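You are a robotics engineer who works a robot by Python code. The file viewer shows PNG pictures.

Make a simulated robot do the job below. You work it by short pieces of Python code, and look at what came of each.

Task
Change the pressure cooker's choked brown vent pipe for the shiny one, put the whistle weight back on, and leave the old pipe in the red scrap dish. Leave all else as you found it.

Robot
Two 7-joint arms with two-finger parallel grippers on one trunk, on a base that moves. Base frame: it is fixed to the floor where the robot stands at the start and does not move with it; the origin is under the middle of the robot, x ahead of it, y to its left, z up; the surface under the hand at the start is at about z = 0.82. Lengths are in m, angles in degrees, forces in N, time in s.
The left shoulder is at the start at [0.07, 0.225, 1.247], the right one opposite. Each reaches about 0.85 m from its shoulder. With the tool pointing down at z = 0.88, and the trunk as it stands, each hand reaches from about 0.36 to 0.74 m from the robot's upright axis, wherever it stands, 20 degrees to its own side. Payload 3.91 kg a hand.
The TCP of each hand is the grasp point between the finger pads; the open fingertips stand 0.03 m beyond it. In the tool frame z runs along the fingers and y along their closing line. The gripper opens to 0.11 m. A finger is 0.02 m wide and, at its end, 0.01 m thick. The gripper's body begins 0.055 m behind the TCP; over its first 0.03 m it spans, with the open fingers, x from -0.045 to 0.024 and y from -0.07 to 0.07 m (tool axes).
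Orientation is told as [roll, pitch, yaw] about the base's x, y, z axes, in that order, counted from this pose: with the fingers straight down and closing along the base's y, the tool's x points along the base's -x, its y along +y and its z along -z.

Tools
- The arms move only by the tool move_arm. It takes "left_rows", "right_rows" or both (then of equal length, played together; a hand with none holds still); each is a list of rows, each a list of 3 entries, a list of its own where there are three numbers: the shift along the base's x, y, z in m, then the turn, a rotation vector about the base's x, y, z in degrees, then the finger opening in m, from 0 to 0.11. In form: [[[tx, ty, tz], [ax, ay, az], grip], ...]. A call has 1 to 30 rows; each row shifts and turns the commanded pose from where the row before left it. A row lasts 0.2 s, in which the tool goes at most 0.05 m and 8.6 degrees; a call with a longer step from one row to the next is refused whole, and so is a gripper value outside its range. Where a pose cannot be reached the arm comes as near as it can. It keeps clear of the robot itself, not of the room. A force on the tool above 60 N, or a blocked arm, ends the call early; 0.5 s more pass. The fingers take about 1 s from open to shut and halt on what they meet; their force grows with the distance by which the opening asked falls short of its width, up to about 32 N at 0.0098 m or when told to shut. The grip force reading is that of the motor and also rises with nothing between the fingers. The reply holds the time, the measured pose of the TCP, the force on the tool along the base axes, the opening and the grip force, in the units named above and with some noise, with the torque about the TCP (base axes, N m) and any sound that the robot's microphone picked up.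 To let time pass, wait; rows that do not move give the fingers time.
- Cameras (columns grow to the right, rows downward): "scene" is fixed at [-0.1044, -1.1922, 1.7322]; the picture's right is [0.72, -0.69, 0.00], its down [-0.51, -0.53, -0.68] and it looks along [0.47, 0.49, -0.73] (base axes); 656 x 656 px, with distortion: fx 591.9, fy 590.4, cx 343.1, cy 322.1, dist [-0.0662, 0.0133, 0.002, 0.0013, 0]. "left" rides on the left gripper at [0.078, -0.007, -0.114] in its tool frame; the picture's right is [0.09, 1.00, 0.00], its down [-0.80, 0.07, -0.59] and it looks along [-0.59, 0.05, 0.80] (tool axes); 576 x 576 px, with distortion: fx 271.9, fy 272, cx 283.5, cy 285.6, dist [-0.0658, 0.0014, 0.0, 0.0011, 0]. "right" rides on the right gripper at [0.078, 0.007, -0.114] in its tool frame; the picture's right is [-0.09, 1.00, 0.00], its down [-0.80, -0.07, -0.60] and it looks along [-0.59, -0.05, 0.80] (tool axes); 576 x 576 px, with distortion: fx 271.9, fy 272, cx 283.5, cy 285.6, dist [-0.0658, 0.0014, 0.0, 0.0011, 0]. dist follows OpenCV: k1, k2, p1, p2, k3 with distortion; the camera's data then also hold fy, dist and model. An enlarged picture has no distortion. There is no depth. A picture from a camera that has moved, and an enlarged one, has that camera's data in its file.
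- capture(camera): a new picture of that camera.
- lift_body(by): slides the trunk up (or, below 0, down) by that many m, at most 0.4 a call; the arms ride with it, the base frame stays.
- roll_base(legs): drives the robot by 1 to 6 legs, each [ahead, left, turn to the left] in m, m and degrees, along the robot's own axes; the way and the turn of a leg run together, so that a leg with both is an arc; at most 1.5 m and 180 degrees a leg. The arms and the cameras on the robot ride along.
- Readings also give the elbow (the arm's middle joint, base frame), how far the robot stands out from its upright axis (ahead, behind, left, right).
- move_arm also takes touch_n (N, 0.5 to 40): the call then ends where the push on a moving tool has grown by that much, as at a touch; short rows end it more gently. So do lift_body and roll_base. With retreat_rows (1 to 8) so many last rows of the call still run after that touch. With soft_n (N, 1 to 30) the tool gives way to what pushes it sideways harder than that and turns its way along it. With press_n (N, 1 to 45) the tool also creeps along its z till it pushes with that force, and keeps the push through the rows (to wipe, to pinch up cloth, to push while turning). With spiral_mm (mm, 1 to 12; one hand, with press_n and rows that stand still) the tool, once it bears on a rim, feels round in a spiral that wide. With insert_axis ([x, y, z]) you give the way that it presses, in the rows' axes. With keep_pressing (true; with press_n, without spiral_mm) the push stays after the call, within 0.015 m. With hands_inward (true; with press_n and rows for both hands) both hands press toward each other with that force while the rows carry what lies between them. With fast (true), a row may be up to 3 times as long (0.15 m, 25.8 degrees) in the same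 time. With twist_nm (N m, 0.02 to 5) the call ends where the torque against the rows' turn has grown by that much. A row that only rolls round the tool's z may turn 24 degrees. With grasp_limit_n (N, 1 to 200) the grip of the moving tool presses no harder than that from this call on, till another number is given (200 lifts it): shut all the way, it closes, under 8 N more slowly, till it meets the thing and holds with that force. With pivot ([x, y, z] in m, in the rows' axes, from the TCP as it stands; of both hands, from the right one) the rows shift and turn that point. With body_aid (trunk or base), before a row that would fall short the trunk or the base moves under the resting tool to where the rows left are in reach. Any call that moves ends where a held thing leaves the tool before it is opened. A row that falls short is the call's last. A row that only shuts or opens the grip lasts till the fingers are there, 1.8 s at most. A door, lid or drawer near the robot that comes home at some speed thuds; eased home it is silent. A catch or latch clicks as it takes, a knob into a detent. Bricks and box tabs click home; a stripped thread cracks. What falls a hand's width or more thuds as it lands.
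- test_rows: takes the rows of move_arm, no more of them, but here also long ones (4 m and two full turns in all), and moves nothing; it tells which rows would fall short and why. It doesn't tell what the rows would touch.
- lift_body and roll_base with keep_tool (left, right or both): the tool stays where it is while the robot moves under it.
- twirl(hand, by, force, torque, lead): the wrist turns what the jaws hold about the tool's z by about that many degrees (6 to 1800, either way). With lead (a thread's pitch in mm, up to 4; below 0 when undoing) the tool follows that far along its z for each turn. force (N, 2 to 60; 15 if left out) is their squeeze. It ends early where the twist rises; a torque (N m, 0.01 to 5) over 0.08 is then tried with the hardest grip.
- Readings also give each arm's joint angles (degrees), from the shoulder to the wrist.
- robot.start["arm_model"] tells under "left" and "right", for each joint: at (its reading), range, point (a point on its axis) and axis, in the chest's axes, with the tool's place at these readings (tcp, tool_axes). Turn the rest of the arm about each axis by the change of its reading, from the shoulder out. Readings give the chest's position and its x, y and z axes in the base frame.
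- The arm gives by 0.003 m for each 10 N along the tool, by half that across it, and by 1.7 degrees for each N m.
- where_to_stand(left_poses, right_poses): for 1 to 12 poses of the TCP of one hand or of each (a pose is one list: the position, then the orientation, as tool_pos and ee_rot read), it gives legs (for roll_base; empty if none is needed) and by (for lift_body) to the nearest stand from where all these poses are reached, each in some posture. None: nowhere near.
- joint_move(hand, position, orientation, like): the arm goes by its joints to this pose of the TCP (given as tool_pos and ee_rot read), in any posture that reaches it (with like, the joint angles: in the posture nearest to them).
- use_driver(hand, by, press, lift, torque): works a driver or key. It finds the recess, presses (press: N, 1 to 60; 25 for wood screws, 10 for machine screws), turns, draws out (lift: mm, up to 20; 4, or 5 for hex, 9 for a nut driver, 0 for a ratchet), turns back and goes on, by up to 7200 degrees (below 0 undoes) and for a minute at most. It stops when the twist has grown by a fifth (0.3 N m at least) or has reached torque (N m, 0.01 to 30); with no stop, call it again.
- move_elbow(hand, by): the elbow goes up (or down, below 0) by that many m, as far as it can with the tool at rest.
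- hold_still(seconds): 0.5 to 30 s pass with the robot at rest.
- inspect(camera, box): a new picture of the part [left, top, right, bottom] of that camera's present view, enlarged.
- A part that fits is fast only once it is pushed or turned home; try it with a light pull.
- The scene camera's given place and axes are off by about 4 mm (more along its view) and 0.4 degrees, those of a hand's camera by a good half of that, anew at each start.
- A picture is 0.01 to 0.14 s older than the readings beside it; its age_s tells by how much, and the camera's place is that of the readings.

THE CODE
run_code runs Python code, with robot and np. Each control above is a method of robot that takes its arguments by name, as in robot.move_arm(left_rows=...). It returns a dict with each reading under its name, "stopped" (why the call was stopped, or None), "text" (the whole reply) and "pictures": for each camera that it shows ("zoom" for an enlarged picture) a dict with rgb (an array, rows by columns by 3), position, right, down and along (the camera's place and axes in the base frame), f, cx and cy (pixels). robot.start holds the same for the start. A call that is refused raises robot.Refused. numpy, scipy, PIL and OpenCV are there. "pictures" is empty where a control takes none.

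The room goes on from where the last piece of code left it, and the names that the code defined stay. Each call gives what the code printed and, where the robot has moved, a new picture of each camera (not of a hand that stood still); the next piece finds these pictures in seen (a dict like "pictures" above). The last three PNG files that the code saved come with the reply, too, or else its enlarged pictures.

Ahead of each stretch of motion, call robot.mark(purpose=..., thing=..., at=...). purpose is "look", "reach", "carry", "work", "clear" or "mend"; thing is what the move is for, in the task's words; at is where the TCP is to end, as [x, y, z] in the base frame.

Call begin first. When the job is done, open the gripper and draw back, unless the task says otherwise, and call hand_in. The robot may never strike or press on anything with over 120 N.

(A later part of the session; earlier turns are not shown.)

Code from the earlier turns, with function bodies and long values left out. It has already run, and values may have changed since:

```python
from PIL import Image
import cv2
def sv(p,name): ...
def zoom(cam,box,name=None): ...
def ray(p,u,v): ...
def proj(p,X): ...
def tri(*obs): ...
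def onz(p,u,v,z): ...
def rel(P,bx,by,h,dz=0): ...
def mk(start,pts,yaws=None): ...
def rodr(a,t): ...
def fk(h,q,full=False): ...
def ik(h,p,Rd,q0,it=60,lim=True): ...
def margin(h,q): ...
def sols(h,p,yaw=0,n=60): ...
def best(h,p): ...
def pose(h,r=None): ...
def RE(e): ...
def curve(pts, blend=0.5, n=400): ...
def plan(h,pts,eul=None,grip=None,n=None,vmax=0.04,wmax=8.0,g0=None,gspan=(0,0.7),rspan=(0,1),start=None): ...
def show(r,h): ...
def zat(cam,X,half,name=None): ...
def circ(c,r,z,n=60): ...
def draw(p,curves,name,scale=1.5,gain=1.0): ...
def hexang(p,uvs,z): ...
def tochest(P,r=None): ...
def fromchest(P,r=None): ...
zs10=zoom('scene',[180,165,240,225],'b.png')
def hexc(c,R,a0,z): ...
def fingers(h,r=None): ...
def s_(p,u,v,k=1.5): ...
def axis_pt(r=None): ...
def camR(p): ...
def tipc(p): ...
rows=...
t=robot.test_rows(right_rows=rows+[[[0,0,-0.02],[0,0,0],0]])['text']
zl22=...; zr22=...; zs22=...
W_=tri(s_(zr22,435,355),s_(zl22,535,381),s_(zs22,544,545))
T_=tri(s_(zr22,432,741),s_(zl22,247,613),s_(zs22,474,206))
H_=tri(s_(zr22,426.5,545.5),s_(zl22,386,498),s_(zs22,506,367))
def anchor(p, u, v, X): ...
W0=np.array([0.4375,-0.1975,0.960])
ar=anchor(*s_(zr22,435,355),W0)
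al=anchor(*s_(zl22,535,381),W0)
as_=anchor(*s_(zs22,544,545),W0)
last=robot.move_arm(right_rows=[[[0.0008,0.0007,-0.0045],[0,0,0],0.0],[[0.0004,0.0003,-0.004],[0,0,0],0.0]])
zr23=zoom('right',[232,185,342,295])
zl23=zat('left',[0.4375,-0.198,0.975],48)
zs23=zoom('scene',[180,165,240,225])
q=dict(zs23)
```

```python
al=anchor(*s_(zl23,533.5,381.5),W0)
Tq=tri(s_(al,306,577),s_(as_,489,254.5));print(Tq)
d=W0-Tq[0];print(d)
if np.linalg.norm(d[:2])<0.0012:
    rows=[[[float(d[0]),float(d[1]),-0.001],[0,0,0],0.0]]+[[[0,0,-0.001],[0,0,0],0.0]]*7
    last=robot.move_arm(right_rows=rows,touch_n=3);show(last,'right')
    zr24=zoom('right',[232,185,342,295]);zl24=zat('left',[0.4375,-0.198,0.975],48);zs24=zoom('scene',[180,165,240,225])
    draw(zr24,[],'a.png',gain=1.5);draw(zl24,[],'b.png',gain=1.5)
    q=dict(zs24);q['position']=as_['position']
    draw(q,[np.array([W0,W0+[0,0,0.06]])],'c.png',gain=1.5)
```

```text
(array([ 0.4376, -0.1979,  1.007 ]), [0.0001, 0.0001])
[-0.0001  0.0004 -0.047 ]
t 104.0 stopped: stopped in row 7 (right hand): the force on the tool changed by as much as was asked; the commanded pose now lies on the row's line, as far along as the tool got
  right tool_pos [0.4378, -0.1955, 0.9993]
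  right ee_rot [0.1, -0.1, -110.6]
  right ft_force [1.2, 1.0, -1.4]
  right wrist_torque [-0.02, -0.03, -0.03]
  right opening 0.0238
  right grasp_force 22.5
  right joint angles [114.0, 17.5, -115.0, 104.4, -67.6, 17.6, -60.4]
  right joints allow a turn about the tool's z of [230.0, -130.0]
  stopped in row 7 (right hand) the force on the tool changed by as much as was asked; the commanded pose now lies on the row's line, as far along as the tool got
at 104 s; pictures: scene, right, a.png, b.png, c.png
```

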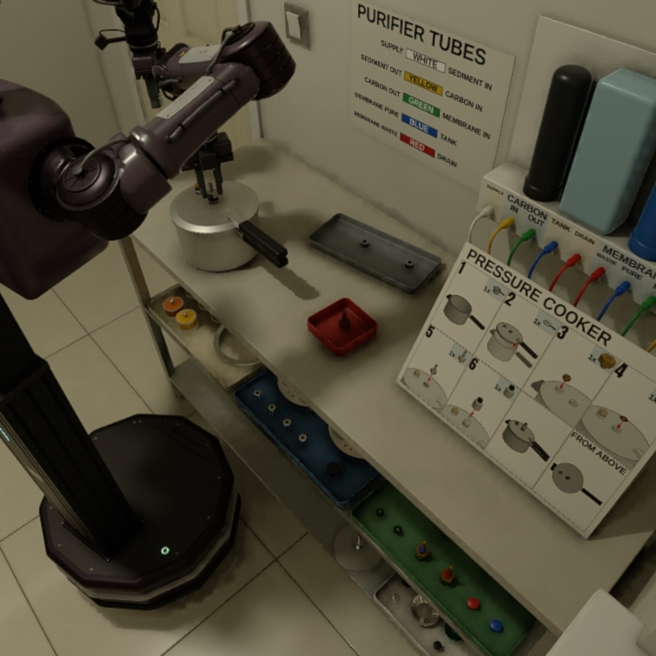

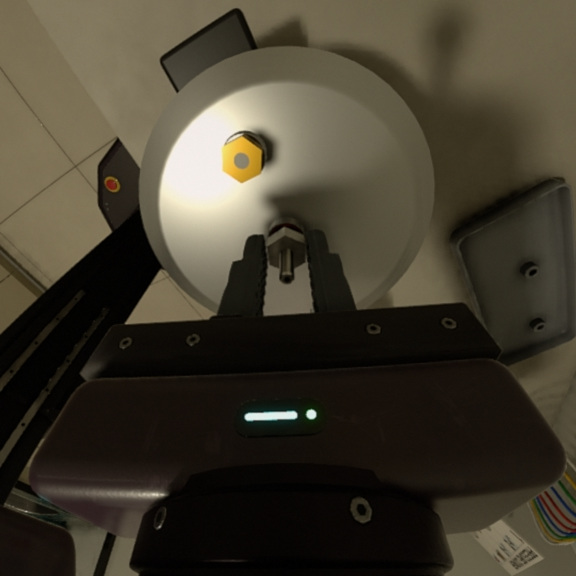

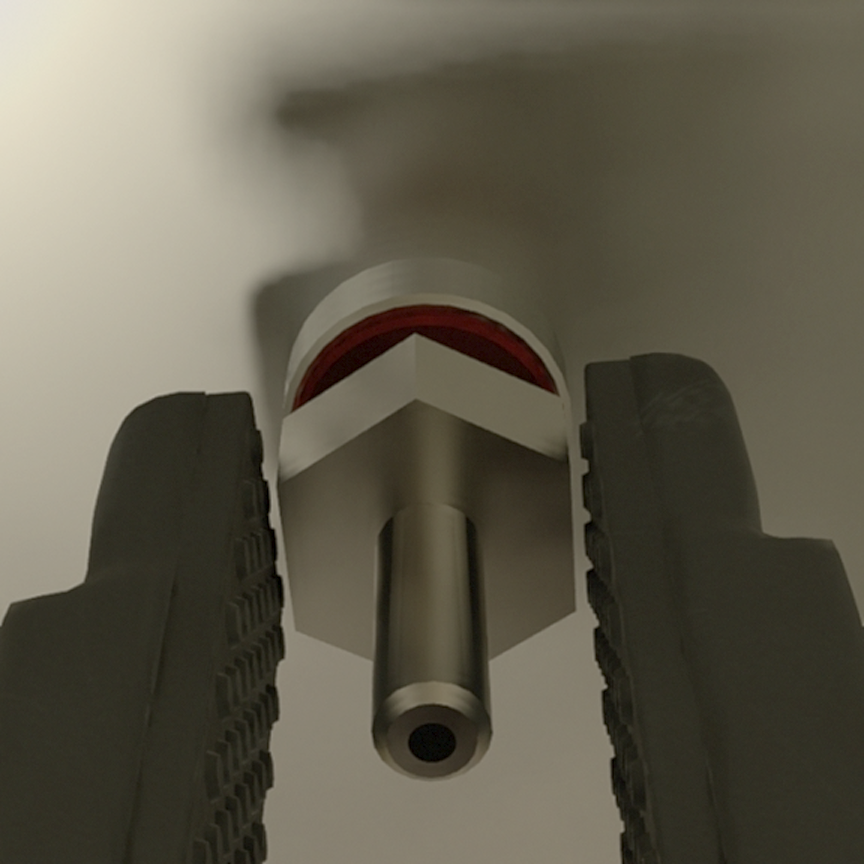

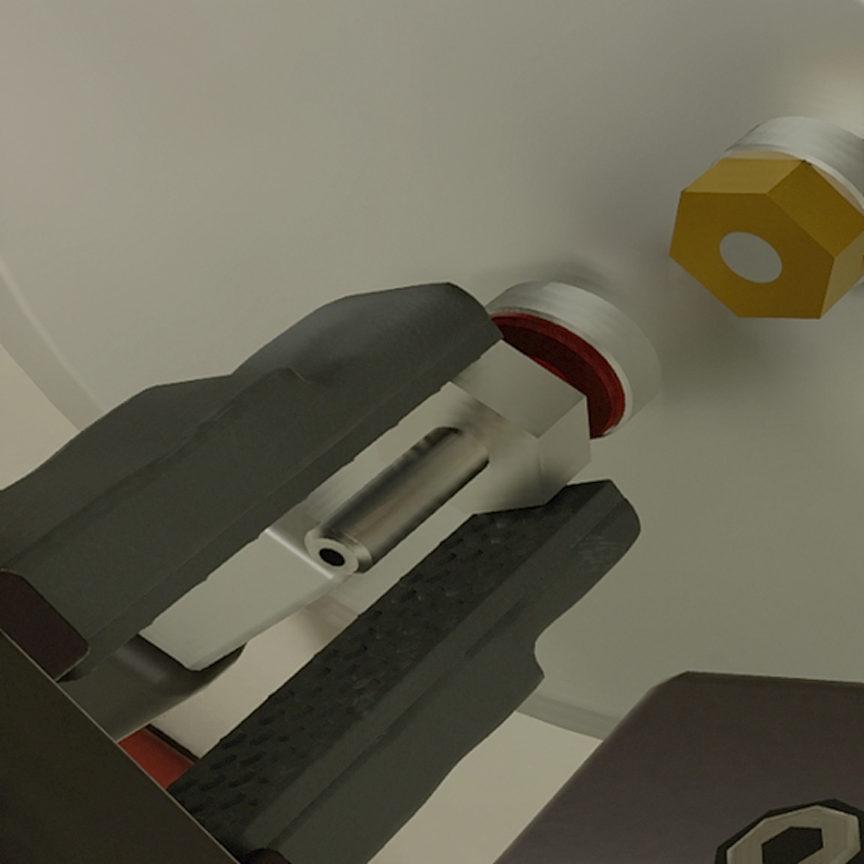

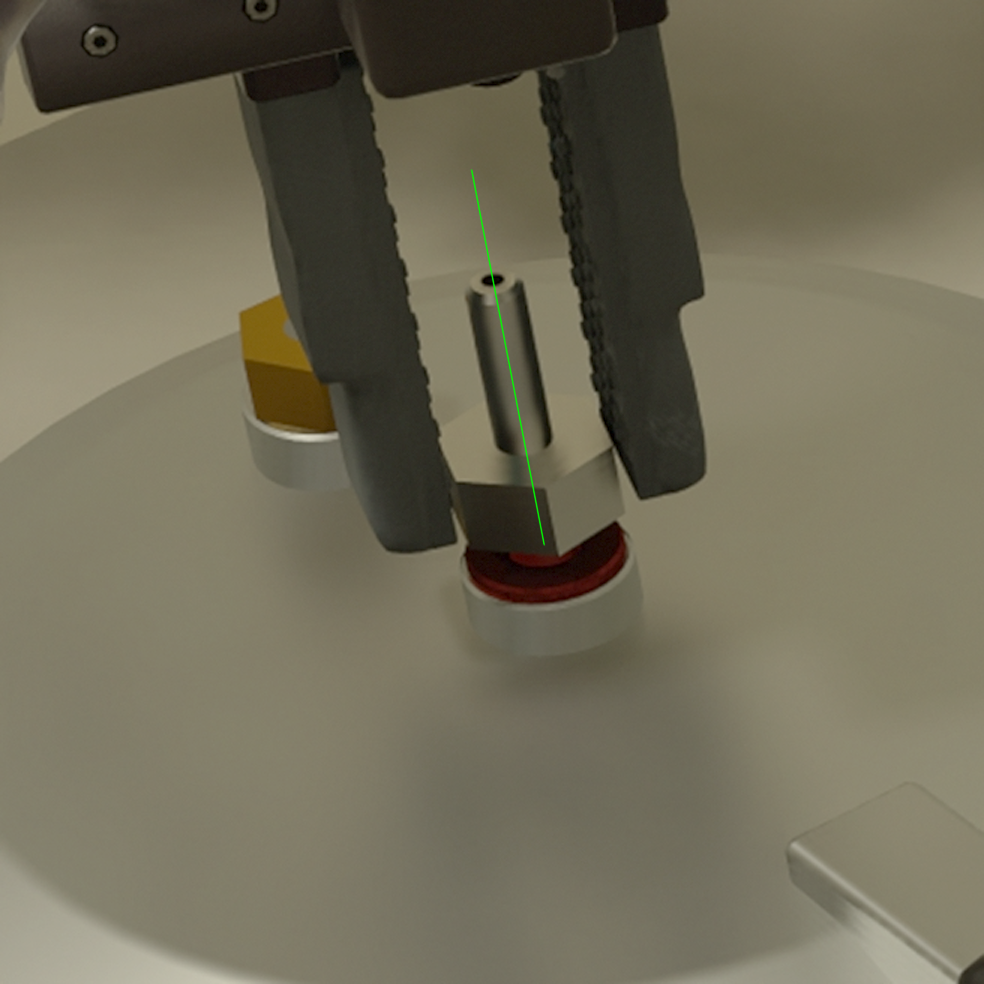

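```python
robot.mark(purpose='work',thing='shiny vent pipe',at=[0.4375,-0.196,0.993])
last=robot.move_arm(right_rows=[[[0,0,0],[0,0,-10],0.0]]+[[[0,0,0],[0,0,-20],0.0]]*9+[[[0,0,0],[0,0,-10],0.0]],press_n=3,twist_nm=0.25);show(last,'right')
def views():
    global zr_,zl_,zs_
    zr_=zoom('right',[232,185,342,295]);zl_=zat('left',[0.4375,-0.198,0.975],48);zs_=zoom('scene',[180,165,240,225])
    draw(zr_,[],'a.png',gain=1.5);draw(zl_,[],'b.png',gain=1.5)
    q=dict(zs_);q['position']=as_['position']
    draw(q,[np.array([W0,W0+[0,0,0.06]])],'c.png',gain=1.5)
views()
```

```text
t 106.5 stopped: None
  right tool_pos [0.4371, -0.1964, 0.9988]
  right ee_rot [0.0, 0.0, 49.5]
  right ft_force [-0.8, -0.2, 1.9]
  right wrist_torque [0.03, -0.07, 0.02]
  right opening 0.0238
  right grasp_force 21.9
  right joint angles [98.0, 21.4, -96.5, 101.2, -85.0, 6.5, 133.6]
  right joints allow a turn about the tool's z of [40.0, -330.0]
at 107 s; pictures: scene, right, a.png, b.png, c.png
```

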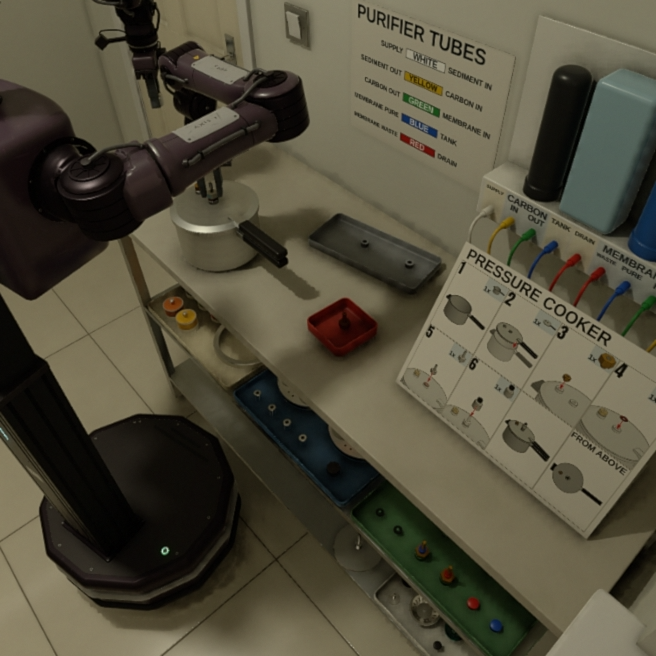

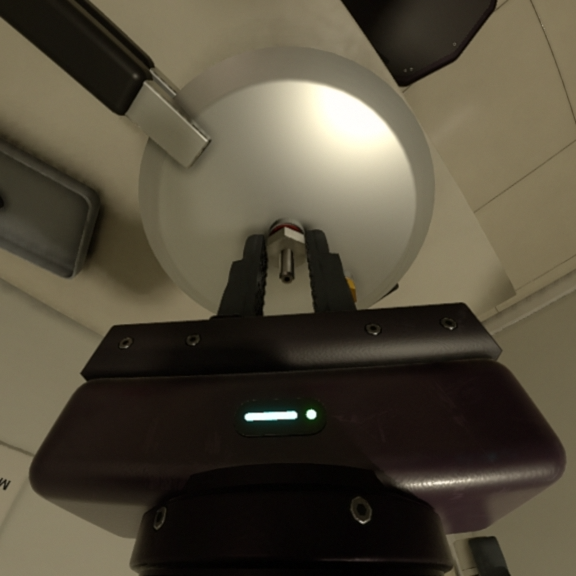

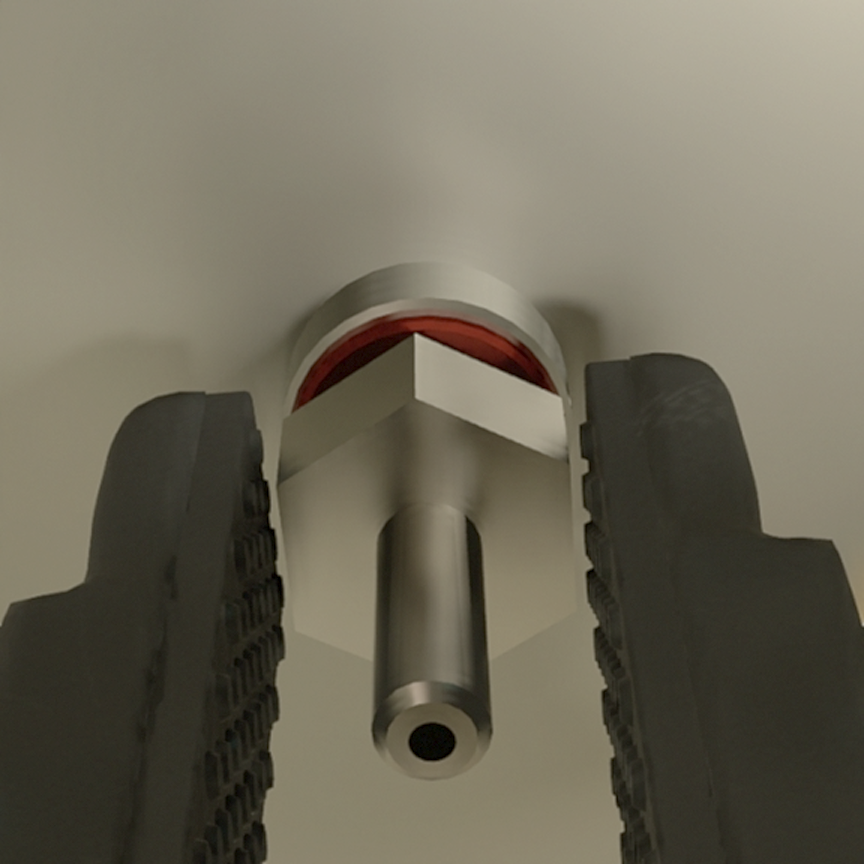

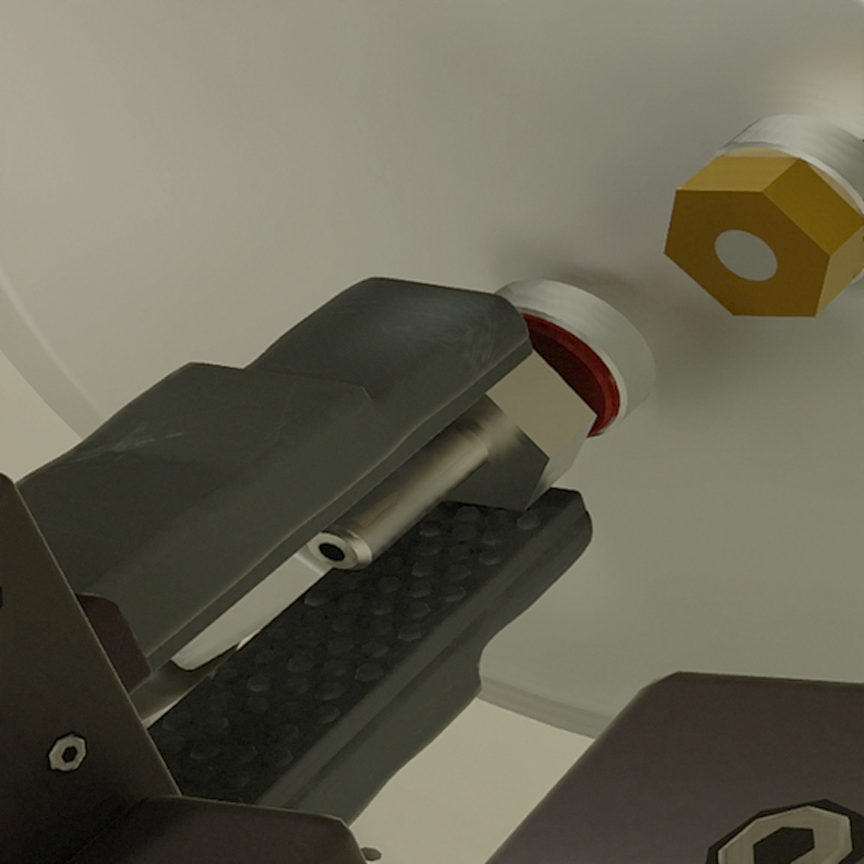

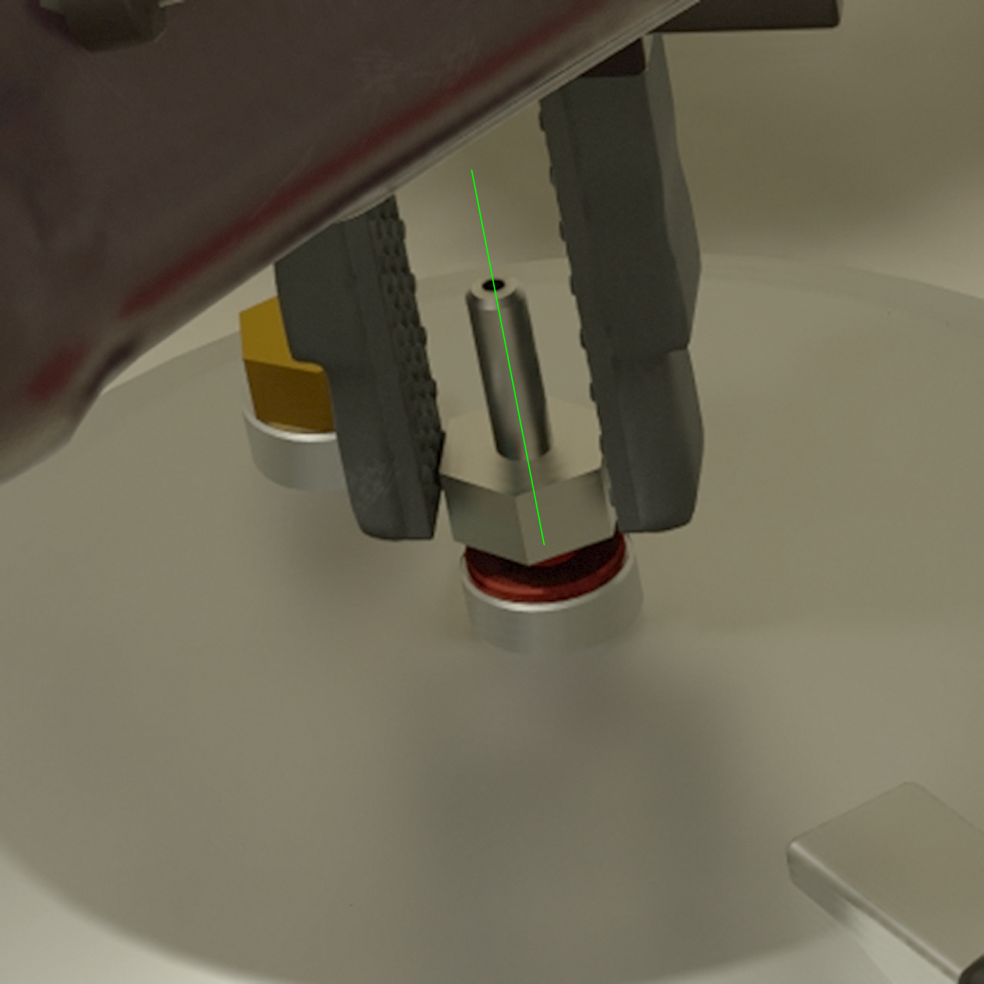

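```python
robot.mark(purpose='work',thing='shiny vent pipe',at=[0.4375,-0.196,0.993])
last=robot.twirl(hand='right',by=1620,force=25,lead=1.5,torque=0.2);show(last,'right')
print([l for l in last['text'].split('\n') if not l.startswith(('left_','right_','chest'))])
views()
```

```text
t 163.3 stopped: the twist at the wrist rose to the torque asked for
  right tool_pos [0.4379, -0.1965, 0.993]
  right ee_rot [0.0, -0.2, 108.7]
  right ft_force [0.1, 0.0, 0.0]
  right wrist_torque [-0.02, -0.03, 0.0]
  right opening 0.0375
  right grasp_force 0.0
  right joint angles [98.5, 21.6, -97.8, 101.6, -83.6, 6.6, 74.7]
  left_mean force [0.04, -0.31, -0.61]
  right_mean force [0.77, 0.88, -0.78]
  fingers rolled 1260.0
  strokes 9
['t: 163.3', 'trunk travel left (down, up): [-0.744, 0.196]', 'robot x, y, heading: [-0.0016, -0.2594, 13.4]', 'stands out: [0.6, 0.265, 0.429, 0.377]', 'fingers rolled: 1260.0', 'strokes: 9', 'stopped: the twist at the wrist rose to the torque asked for']
at 163 s; pictures: scene, right, a.png, b.png, c.png
```

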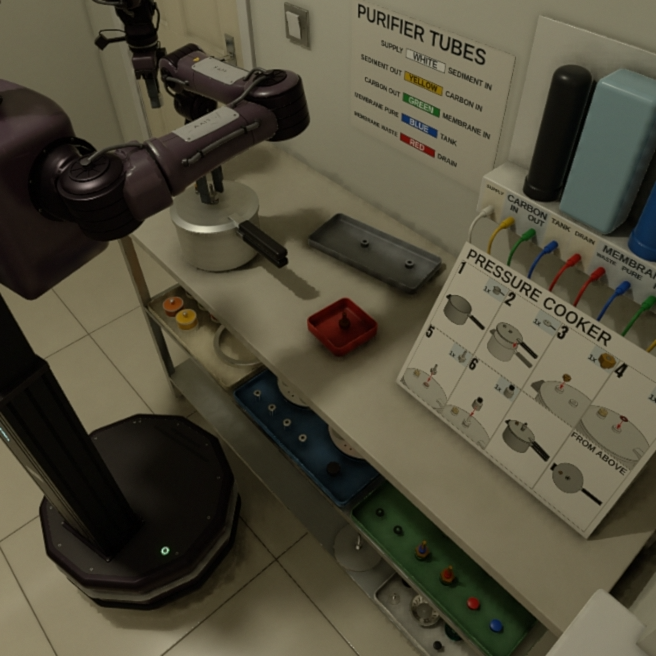

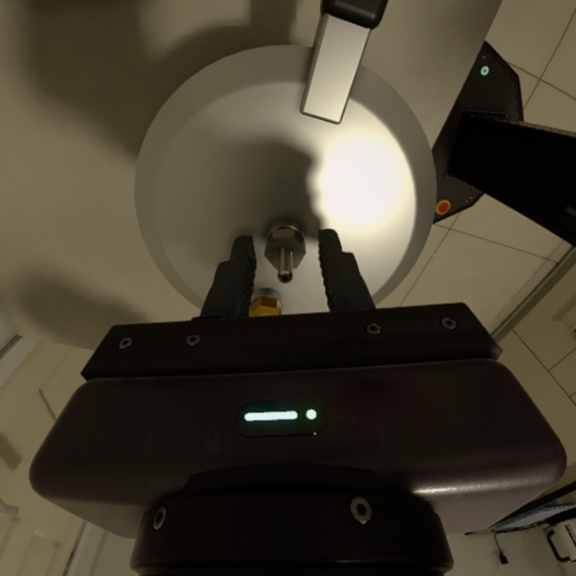

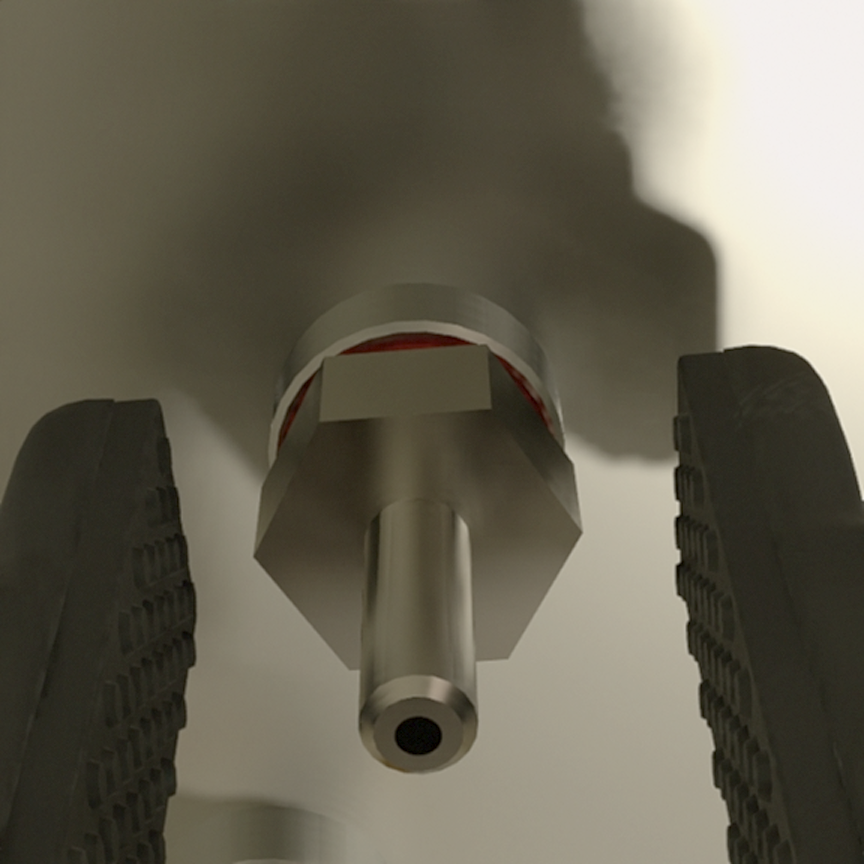

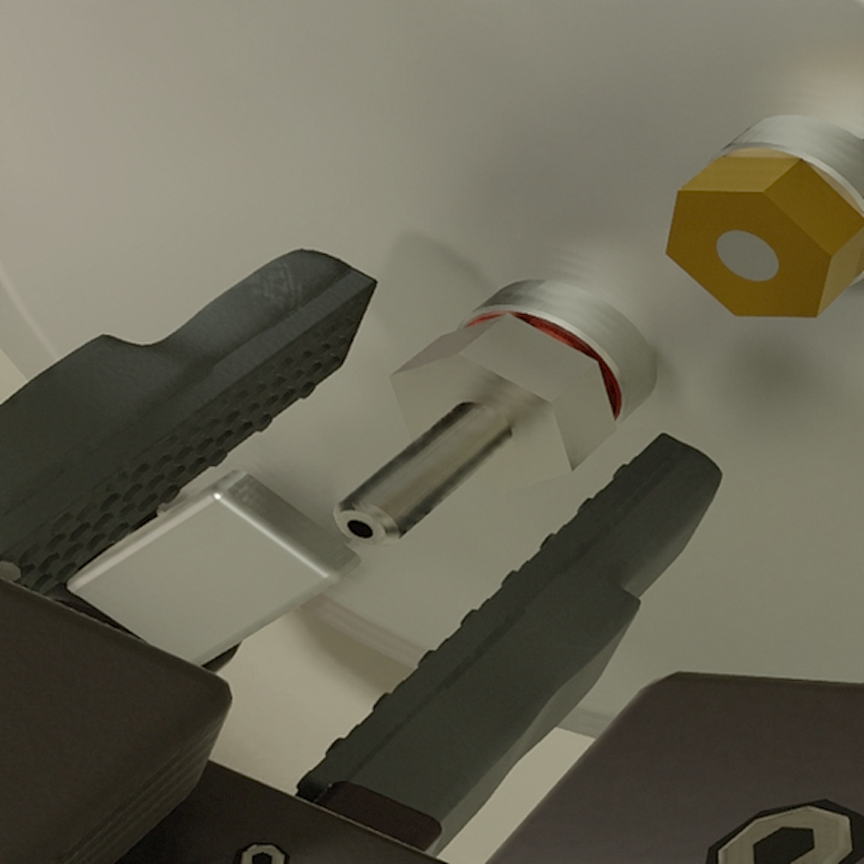

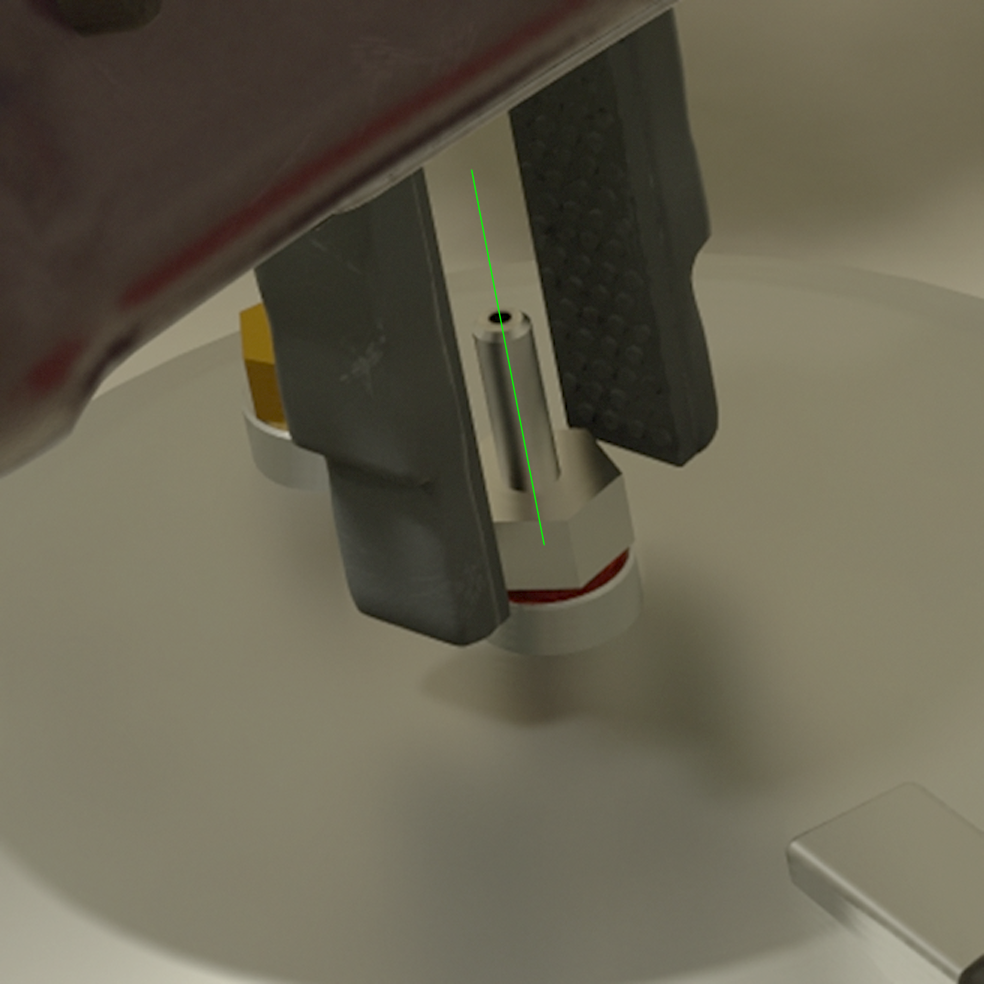

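```python
zs25=zs_;zl25=zl_;zr25=zr_
def crop(p,x0,y0,x1,y1,k=5,g=1.8):
    im=p['rgb'][y0:y1,x0:x1];im=cv2.resize(im,None,fx=k,fy=k,interpolation=cv2.INTER_CUBIC);return (255*(im/255.)**(1/g)).astype(np.uint8)
A=crop(zs10,300,195,440,445,4);B=crop(zs25,300,195,440,445,4)
im=np.concatenate([A,B],1)
for y in (44,70,830): im[y,:,:]=(0,255,0)
Image.fromarray(im).save('a.png')
for p in (zs10,zs25):
    g=p['rgb'][200:228,331:337].astype(float).mean(1);print(g[:,0].round(0));print(g[:,1].round(0))
zs26=zoom('scene',[160,160,300,300],'b.png')
```

```text
[100.  99. 100. 105. 101.  82.  63.  50.  39.  31.  26.  24.  24.  24.  25.  27.  32.  41.  50.  55.  56.  57.  58.  59.  60.  61.  61.  61.]
[93. 93. 94. 98. 92. 67. 44. 30. 24. 22. 22. 23. 23. 23. 22. 22. 22. 25. 28. 30. 29. 29. 30. 31. 32. 33. 34. 34.]
[ 99. 100. 100. 100.  98.  95.  82.  55.  24.   2.   0.   1.   1.   2.   6.  33.  70.  92.  98. 101.  87.  63.  50.  50.  50.  52.  52.  51.]
[94. 93. 94. 94. 92. 87. 75. 50. 20.  1.  0.  2.  2.  2.  5. 29. 64. 84. 89. 92. 80. 57. 45. 45. 46. 48. 48. 48.]
at 163 s; pictures: a.png, b.png
```

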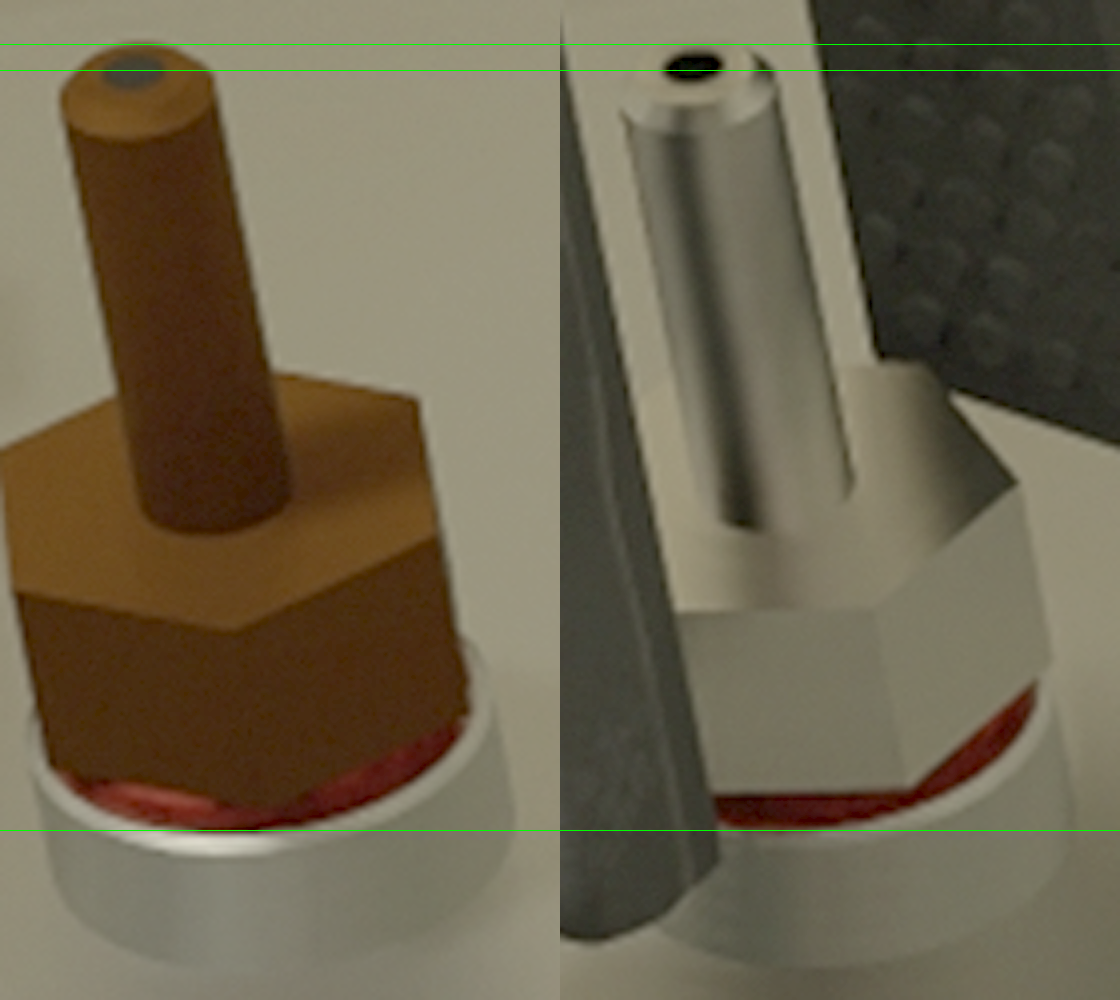

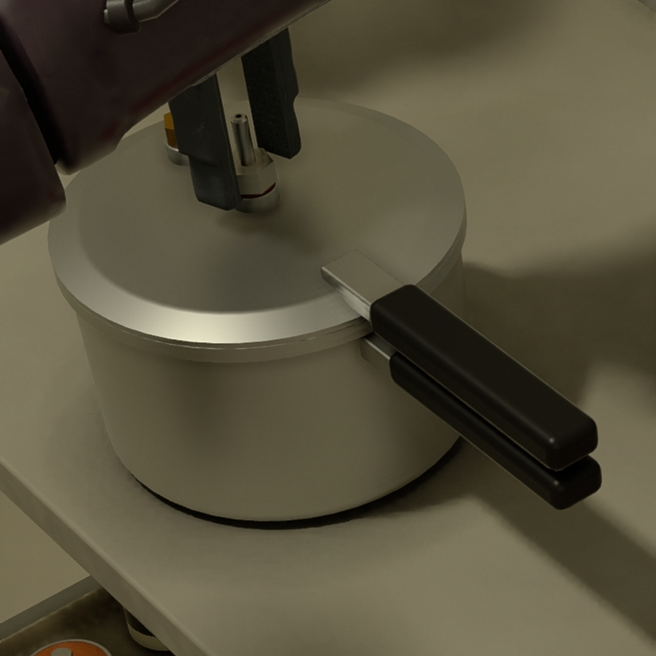

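```python
hexang(zr25,[s_(zr25,u,v)[1:] for u,v in ((254,556),(320,422),(492,408),(582,531))],0.972)
robot.mark(purpose='work',thing='shiny vent pipe',at=[0.4379,-0.1965,0.993])
last=robot.move_arm(right_rows=[[[0,0,0],[0,0,15],0.034],[[0,0,0],[0,0,15],0.030],[[0,0,0],[0,0,0],0.0]],grasp_limit_n=200);show(last,'right')
last=robot.move_arm(right_rows=[[[0,0,0],[0,0,-3],0.0]]*20,twist_nm=0.24);show(last,'right')
views()
print(zs_['rgb'][200:228,331:337].astype(float).mean(1)[:,0].round(0))
```

```text
edge 0.0123 normal mod 60 48.2
edge 0.0125 normal mod 60 48.7
edge 0.0122 normal mod 60 48.0
centre [ 0.4358 -0.1965  0.972 ] diag 0.024665765749313392 normal 48.4
t 164.6 stopped: None
  right tool_pos [0.4382, -0.1965, 0.9947]
  right ee_rot [0.1, -0.1, 138.8]
  right ft_force [1.5, 0.2, -0.3]
  right wrist_torque [-0.01, -0.01, 0.0]
  right opening 0.0235
  right grasp_force 31.7
  right joint angles [111.7, 18.3, -113.0, 104.0, -69.6, 16.0, 49.2]
  right joints allow a turn about the tool's z of [120.0, -240.0]
t 168.9 stopped: stopped in row 15 (right hand): the torque grew by the amount asked; the commanded pose is now the measured one
  right tool_pos [0.438, -0.1965, 0.9945]
  right ee_rot [-0.1, 0.1, 98.2]
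  right ft_force [0.8, 1.4, -0.3]
  right wrist_torque [0.01, -0.03, -0.16]
  right opening 0.0204
  right grasp_force 31.9
  right joint angles [110.7, 18.6, -111.8, 104.1, -70.8, 15.0, 89.6]
  right joints allow a turn about the tool's z of [80.0, -280.0]
  stopped in row 15 (right hand) the torque grew by the amount asked; the commanded pose is now the measured one
[100. 101. 101. 102. 100.  97.  98.  88.  49.  12.   2.   1.   2.   2.   2.  10.  37.  69.  93. 100.  98.  91.  70.  53.  54.  56.  56.  56.]
at 169 s; pictures: scene, right, a.png, b.png, c.png
```

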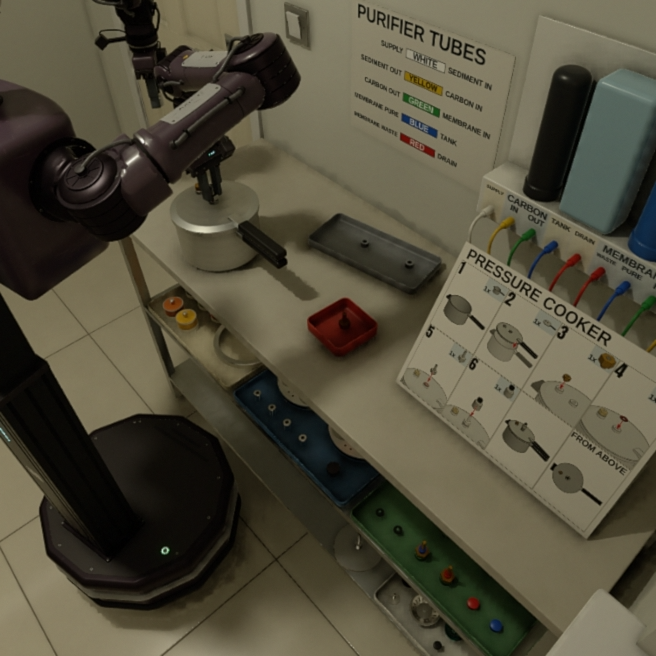

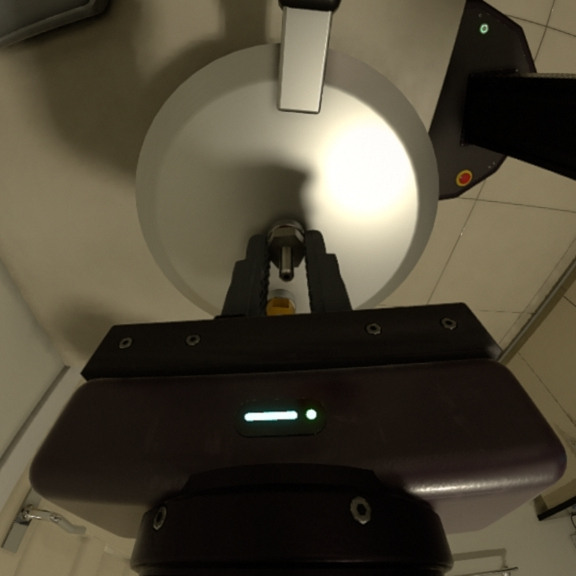

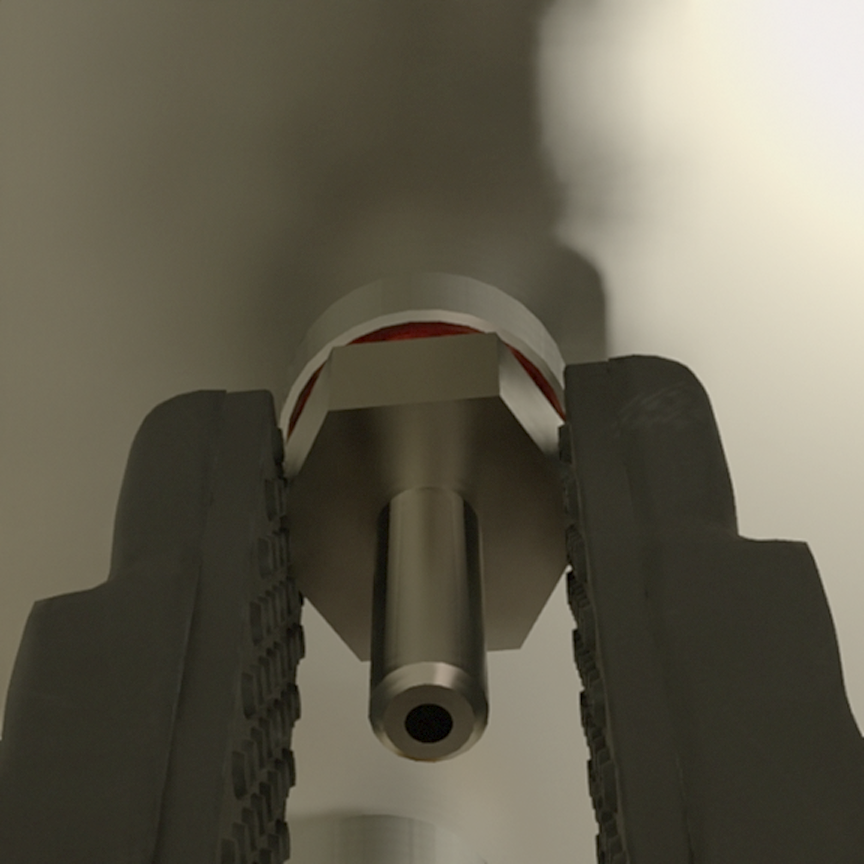

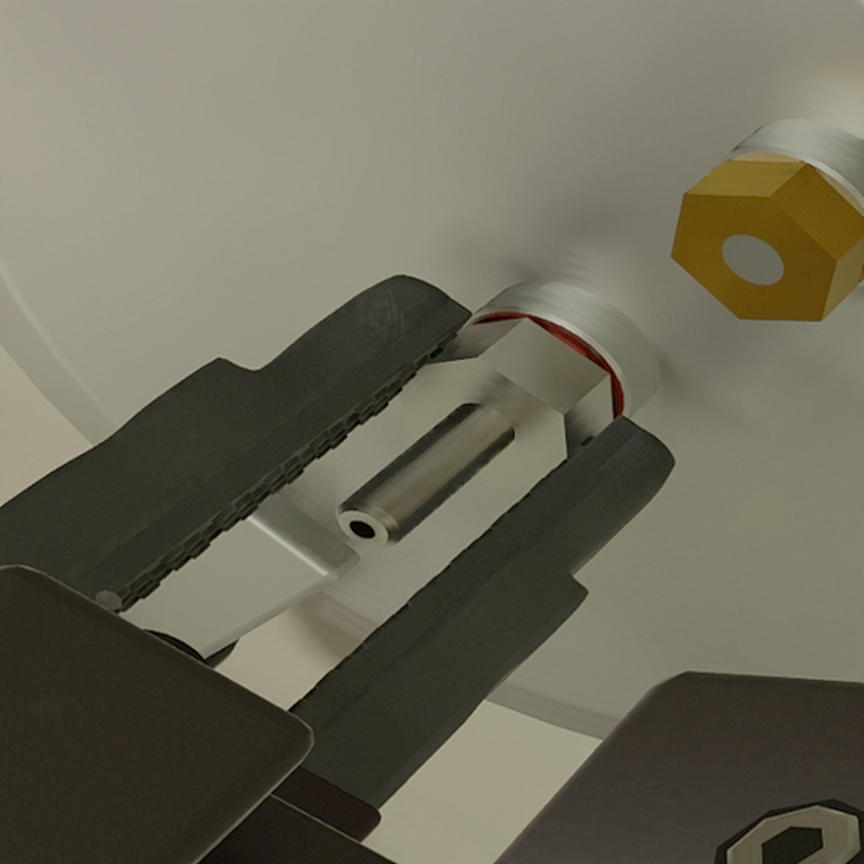

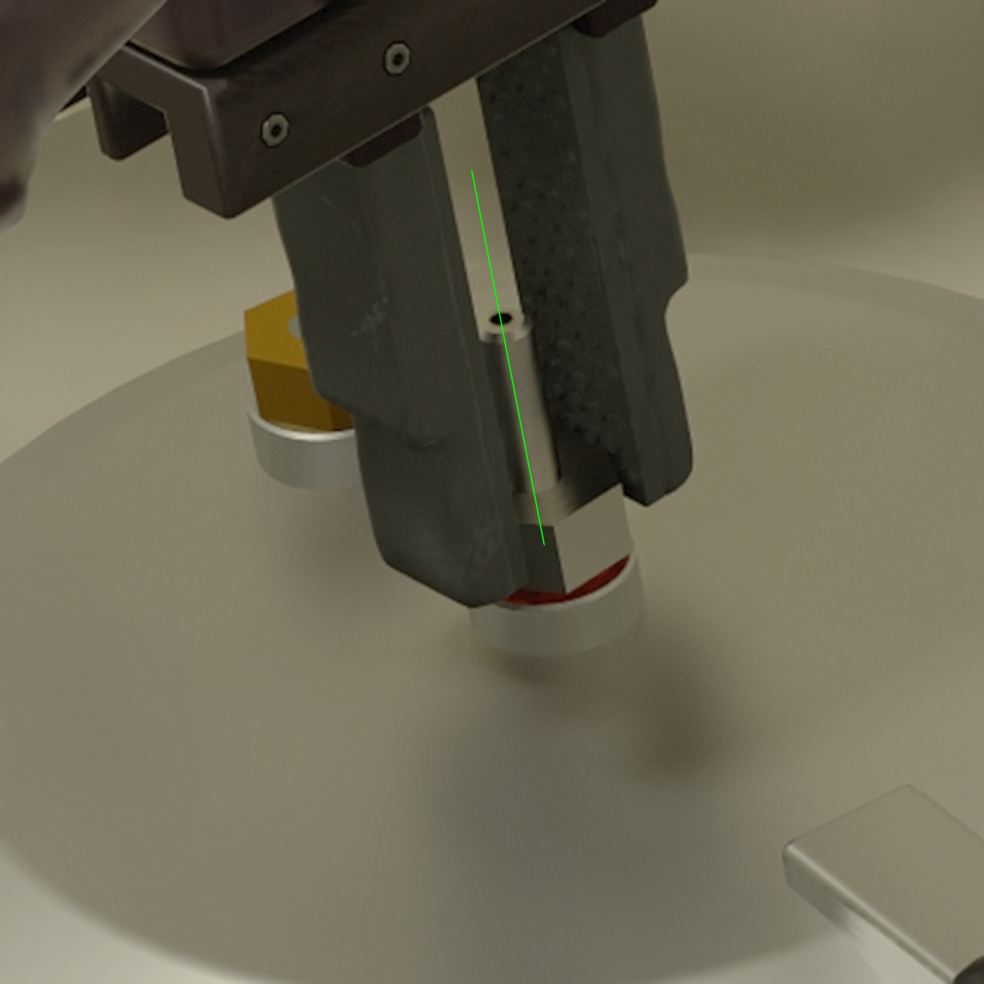

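```python
hexang(zr_,[s_(zr_,u,v)[1:] for u,v in ((362,660),(328,410),(499,396),(521,649))],0.972)
robot.mark(purpose='work',thing='shiny vent pipe',at=[0.438,-0.1965,0.9955])
last=robot.move_arm(right_rows=[[[0,0,0.0012],[0,0,-0.2],0.0],[[0,0,0],[0,0,0],0.0],[[0,0,0],[0,0,0],0.0]]);show(last,'right')
p0,e0,g0=pose('right')
rows=[[[0,0,0],[0,0,0],0.04]]+plan('right',[[0.438,-0.1965,1.075],[0.53,-0.47,1.075]],None,0.06,g0=0.04)
t=robot.test_rows(right_rows=rows)['text'];print(len(rows),t)
if t.startswith('every') and last['right_mean force'][2]<-1:
    robot.mark(purpose='clear',thing='shiny vent pipe',at=[0.53,-0.47,1.075])
    last=robot.move_arm(right_rows=rows);show(last,'right')
zl27=zat('left',[0.4375,-0.198,0.975],48,'a.png');zs27=zoom('scene',[180,165,240,225],'b.png')
LBOX=[212,186,352,326]
zl27b=zoom('left',LBOX,'c.png')
show(last,'left')
```

```text
edge 0.0214 normal mod 60 8.9
edge 0.0122 normal mod 60 38.5
edge 0.0215 normal mod 60 9.1
centre [ 0.4332 -0.1854  0.972 ] diag 0.012317873193047618 normal 37.9
t 169.5 stopped: None
  right tool_pos [0.4379, -0.1965, 0.9945]
  right ee_rot [-0.1, 0.1, 98.2]
  right ft_force [1.1, 1.3, -2.7]
  right wrist_torque [-0.02, -0.06, -0.14]
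  right opening 0.0204
  right grasp_force 31.8
  right joint angles [110.7, 18.7, -111.8, 104.2, -70.8, 14.9, 89.6]
  left_mean force [0.77, 0.01, -0.86]
  right_mean force [1.36, 1.57, -2.62]
  right joints allow a turn about the tool's z of [80.0, -280.0]
14 every row is in reach
t 173.9 stopped: None
  right tool_pos [0.5289, -0.4683, 1.0744]
  right ee_rot [-0.4, -0.1, 98.1]
  right ft_force [0.1, 0.5, 0.0]
  right wrist_torque [0.0, 0.02, 0.0]
  right opening 0.0608
  right grasp_force 0.1
  right joint angles [137.7, 54.9, -135.5, 104.7, -79.3, 23.0, 46.8]
  right joints allow a turn about the tool's z of [120.0, -220.0]
t 173.9 stopped: None
  left tool_pos [0.48, 0.0621, 1.1096]
  left ee_rot [0.2, 0.3, -34.7]
  left ft_force [-0.4, -0.4, -0.8]
  left wrist_torque [0.01, -0.01, -0.02]
  left opening 0.028
  left grasp_force 17.7
  left joint angles [132.5, 26.7, -132.9, 88.5, -70.6, 37.4, 95.6]
  right joints allow a turn about the tool's z of [120.0, -220.0]
at 174 s; pictures: scene, right, a.png, b.png, c.png
```

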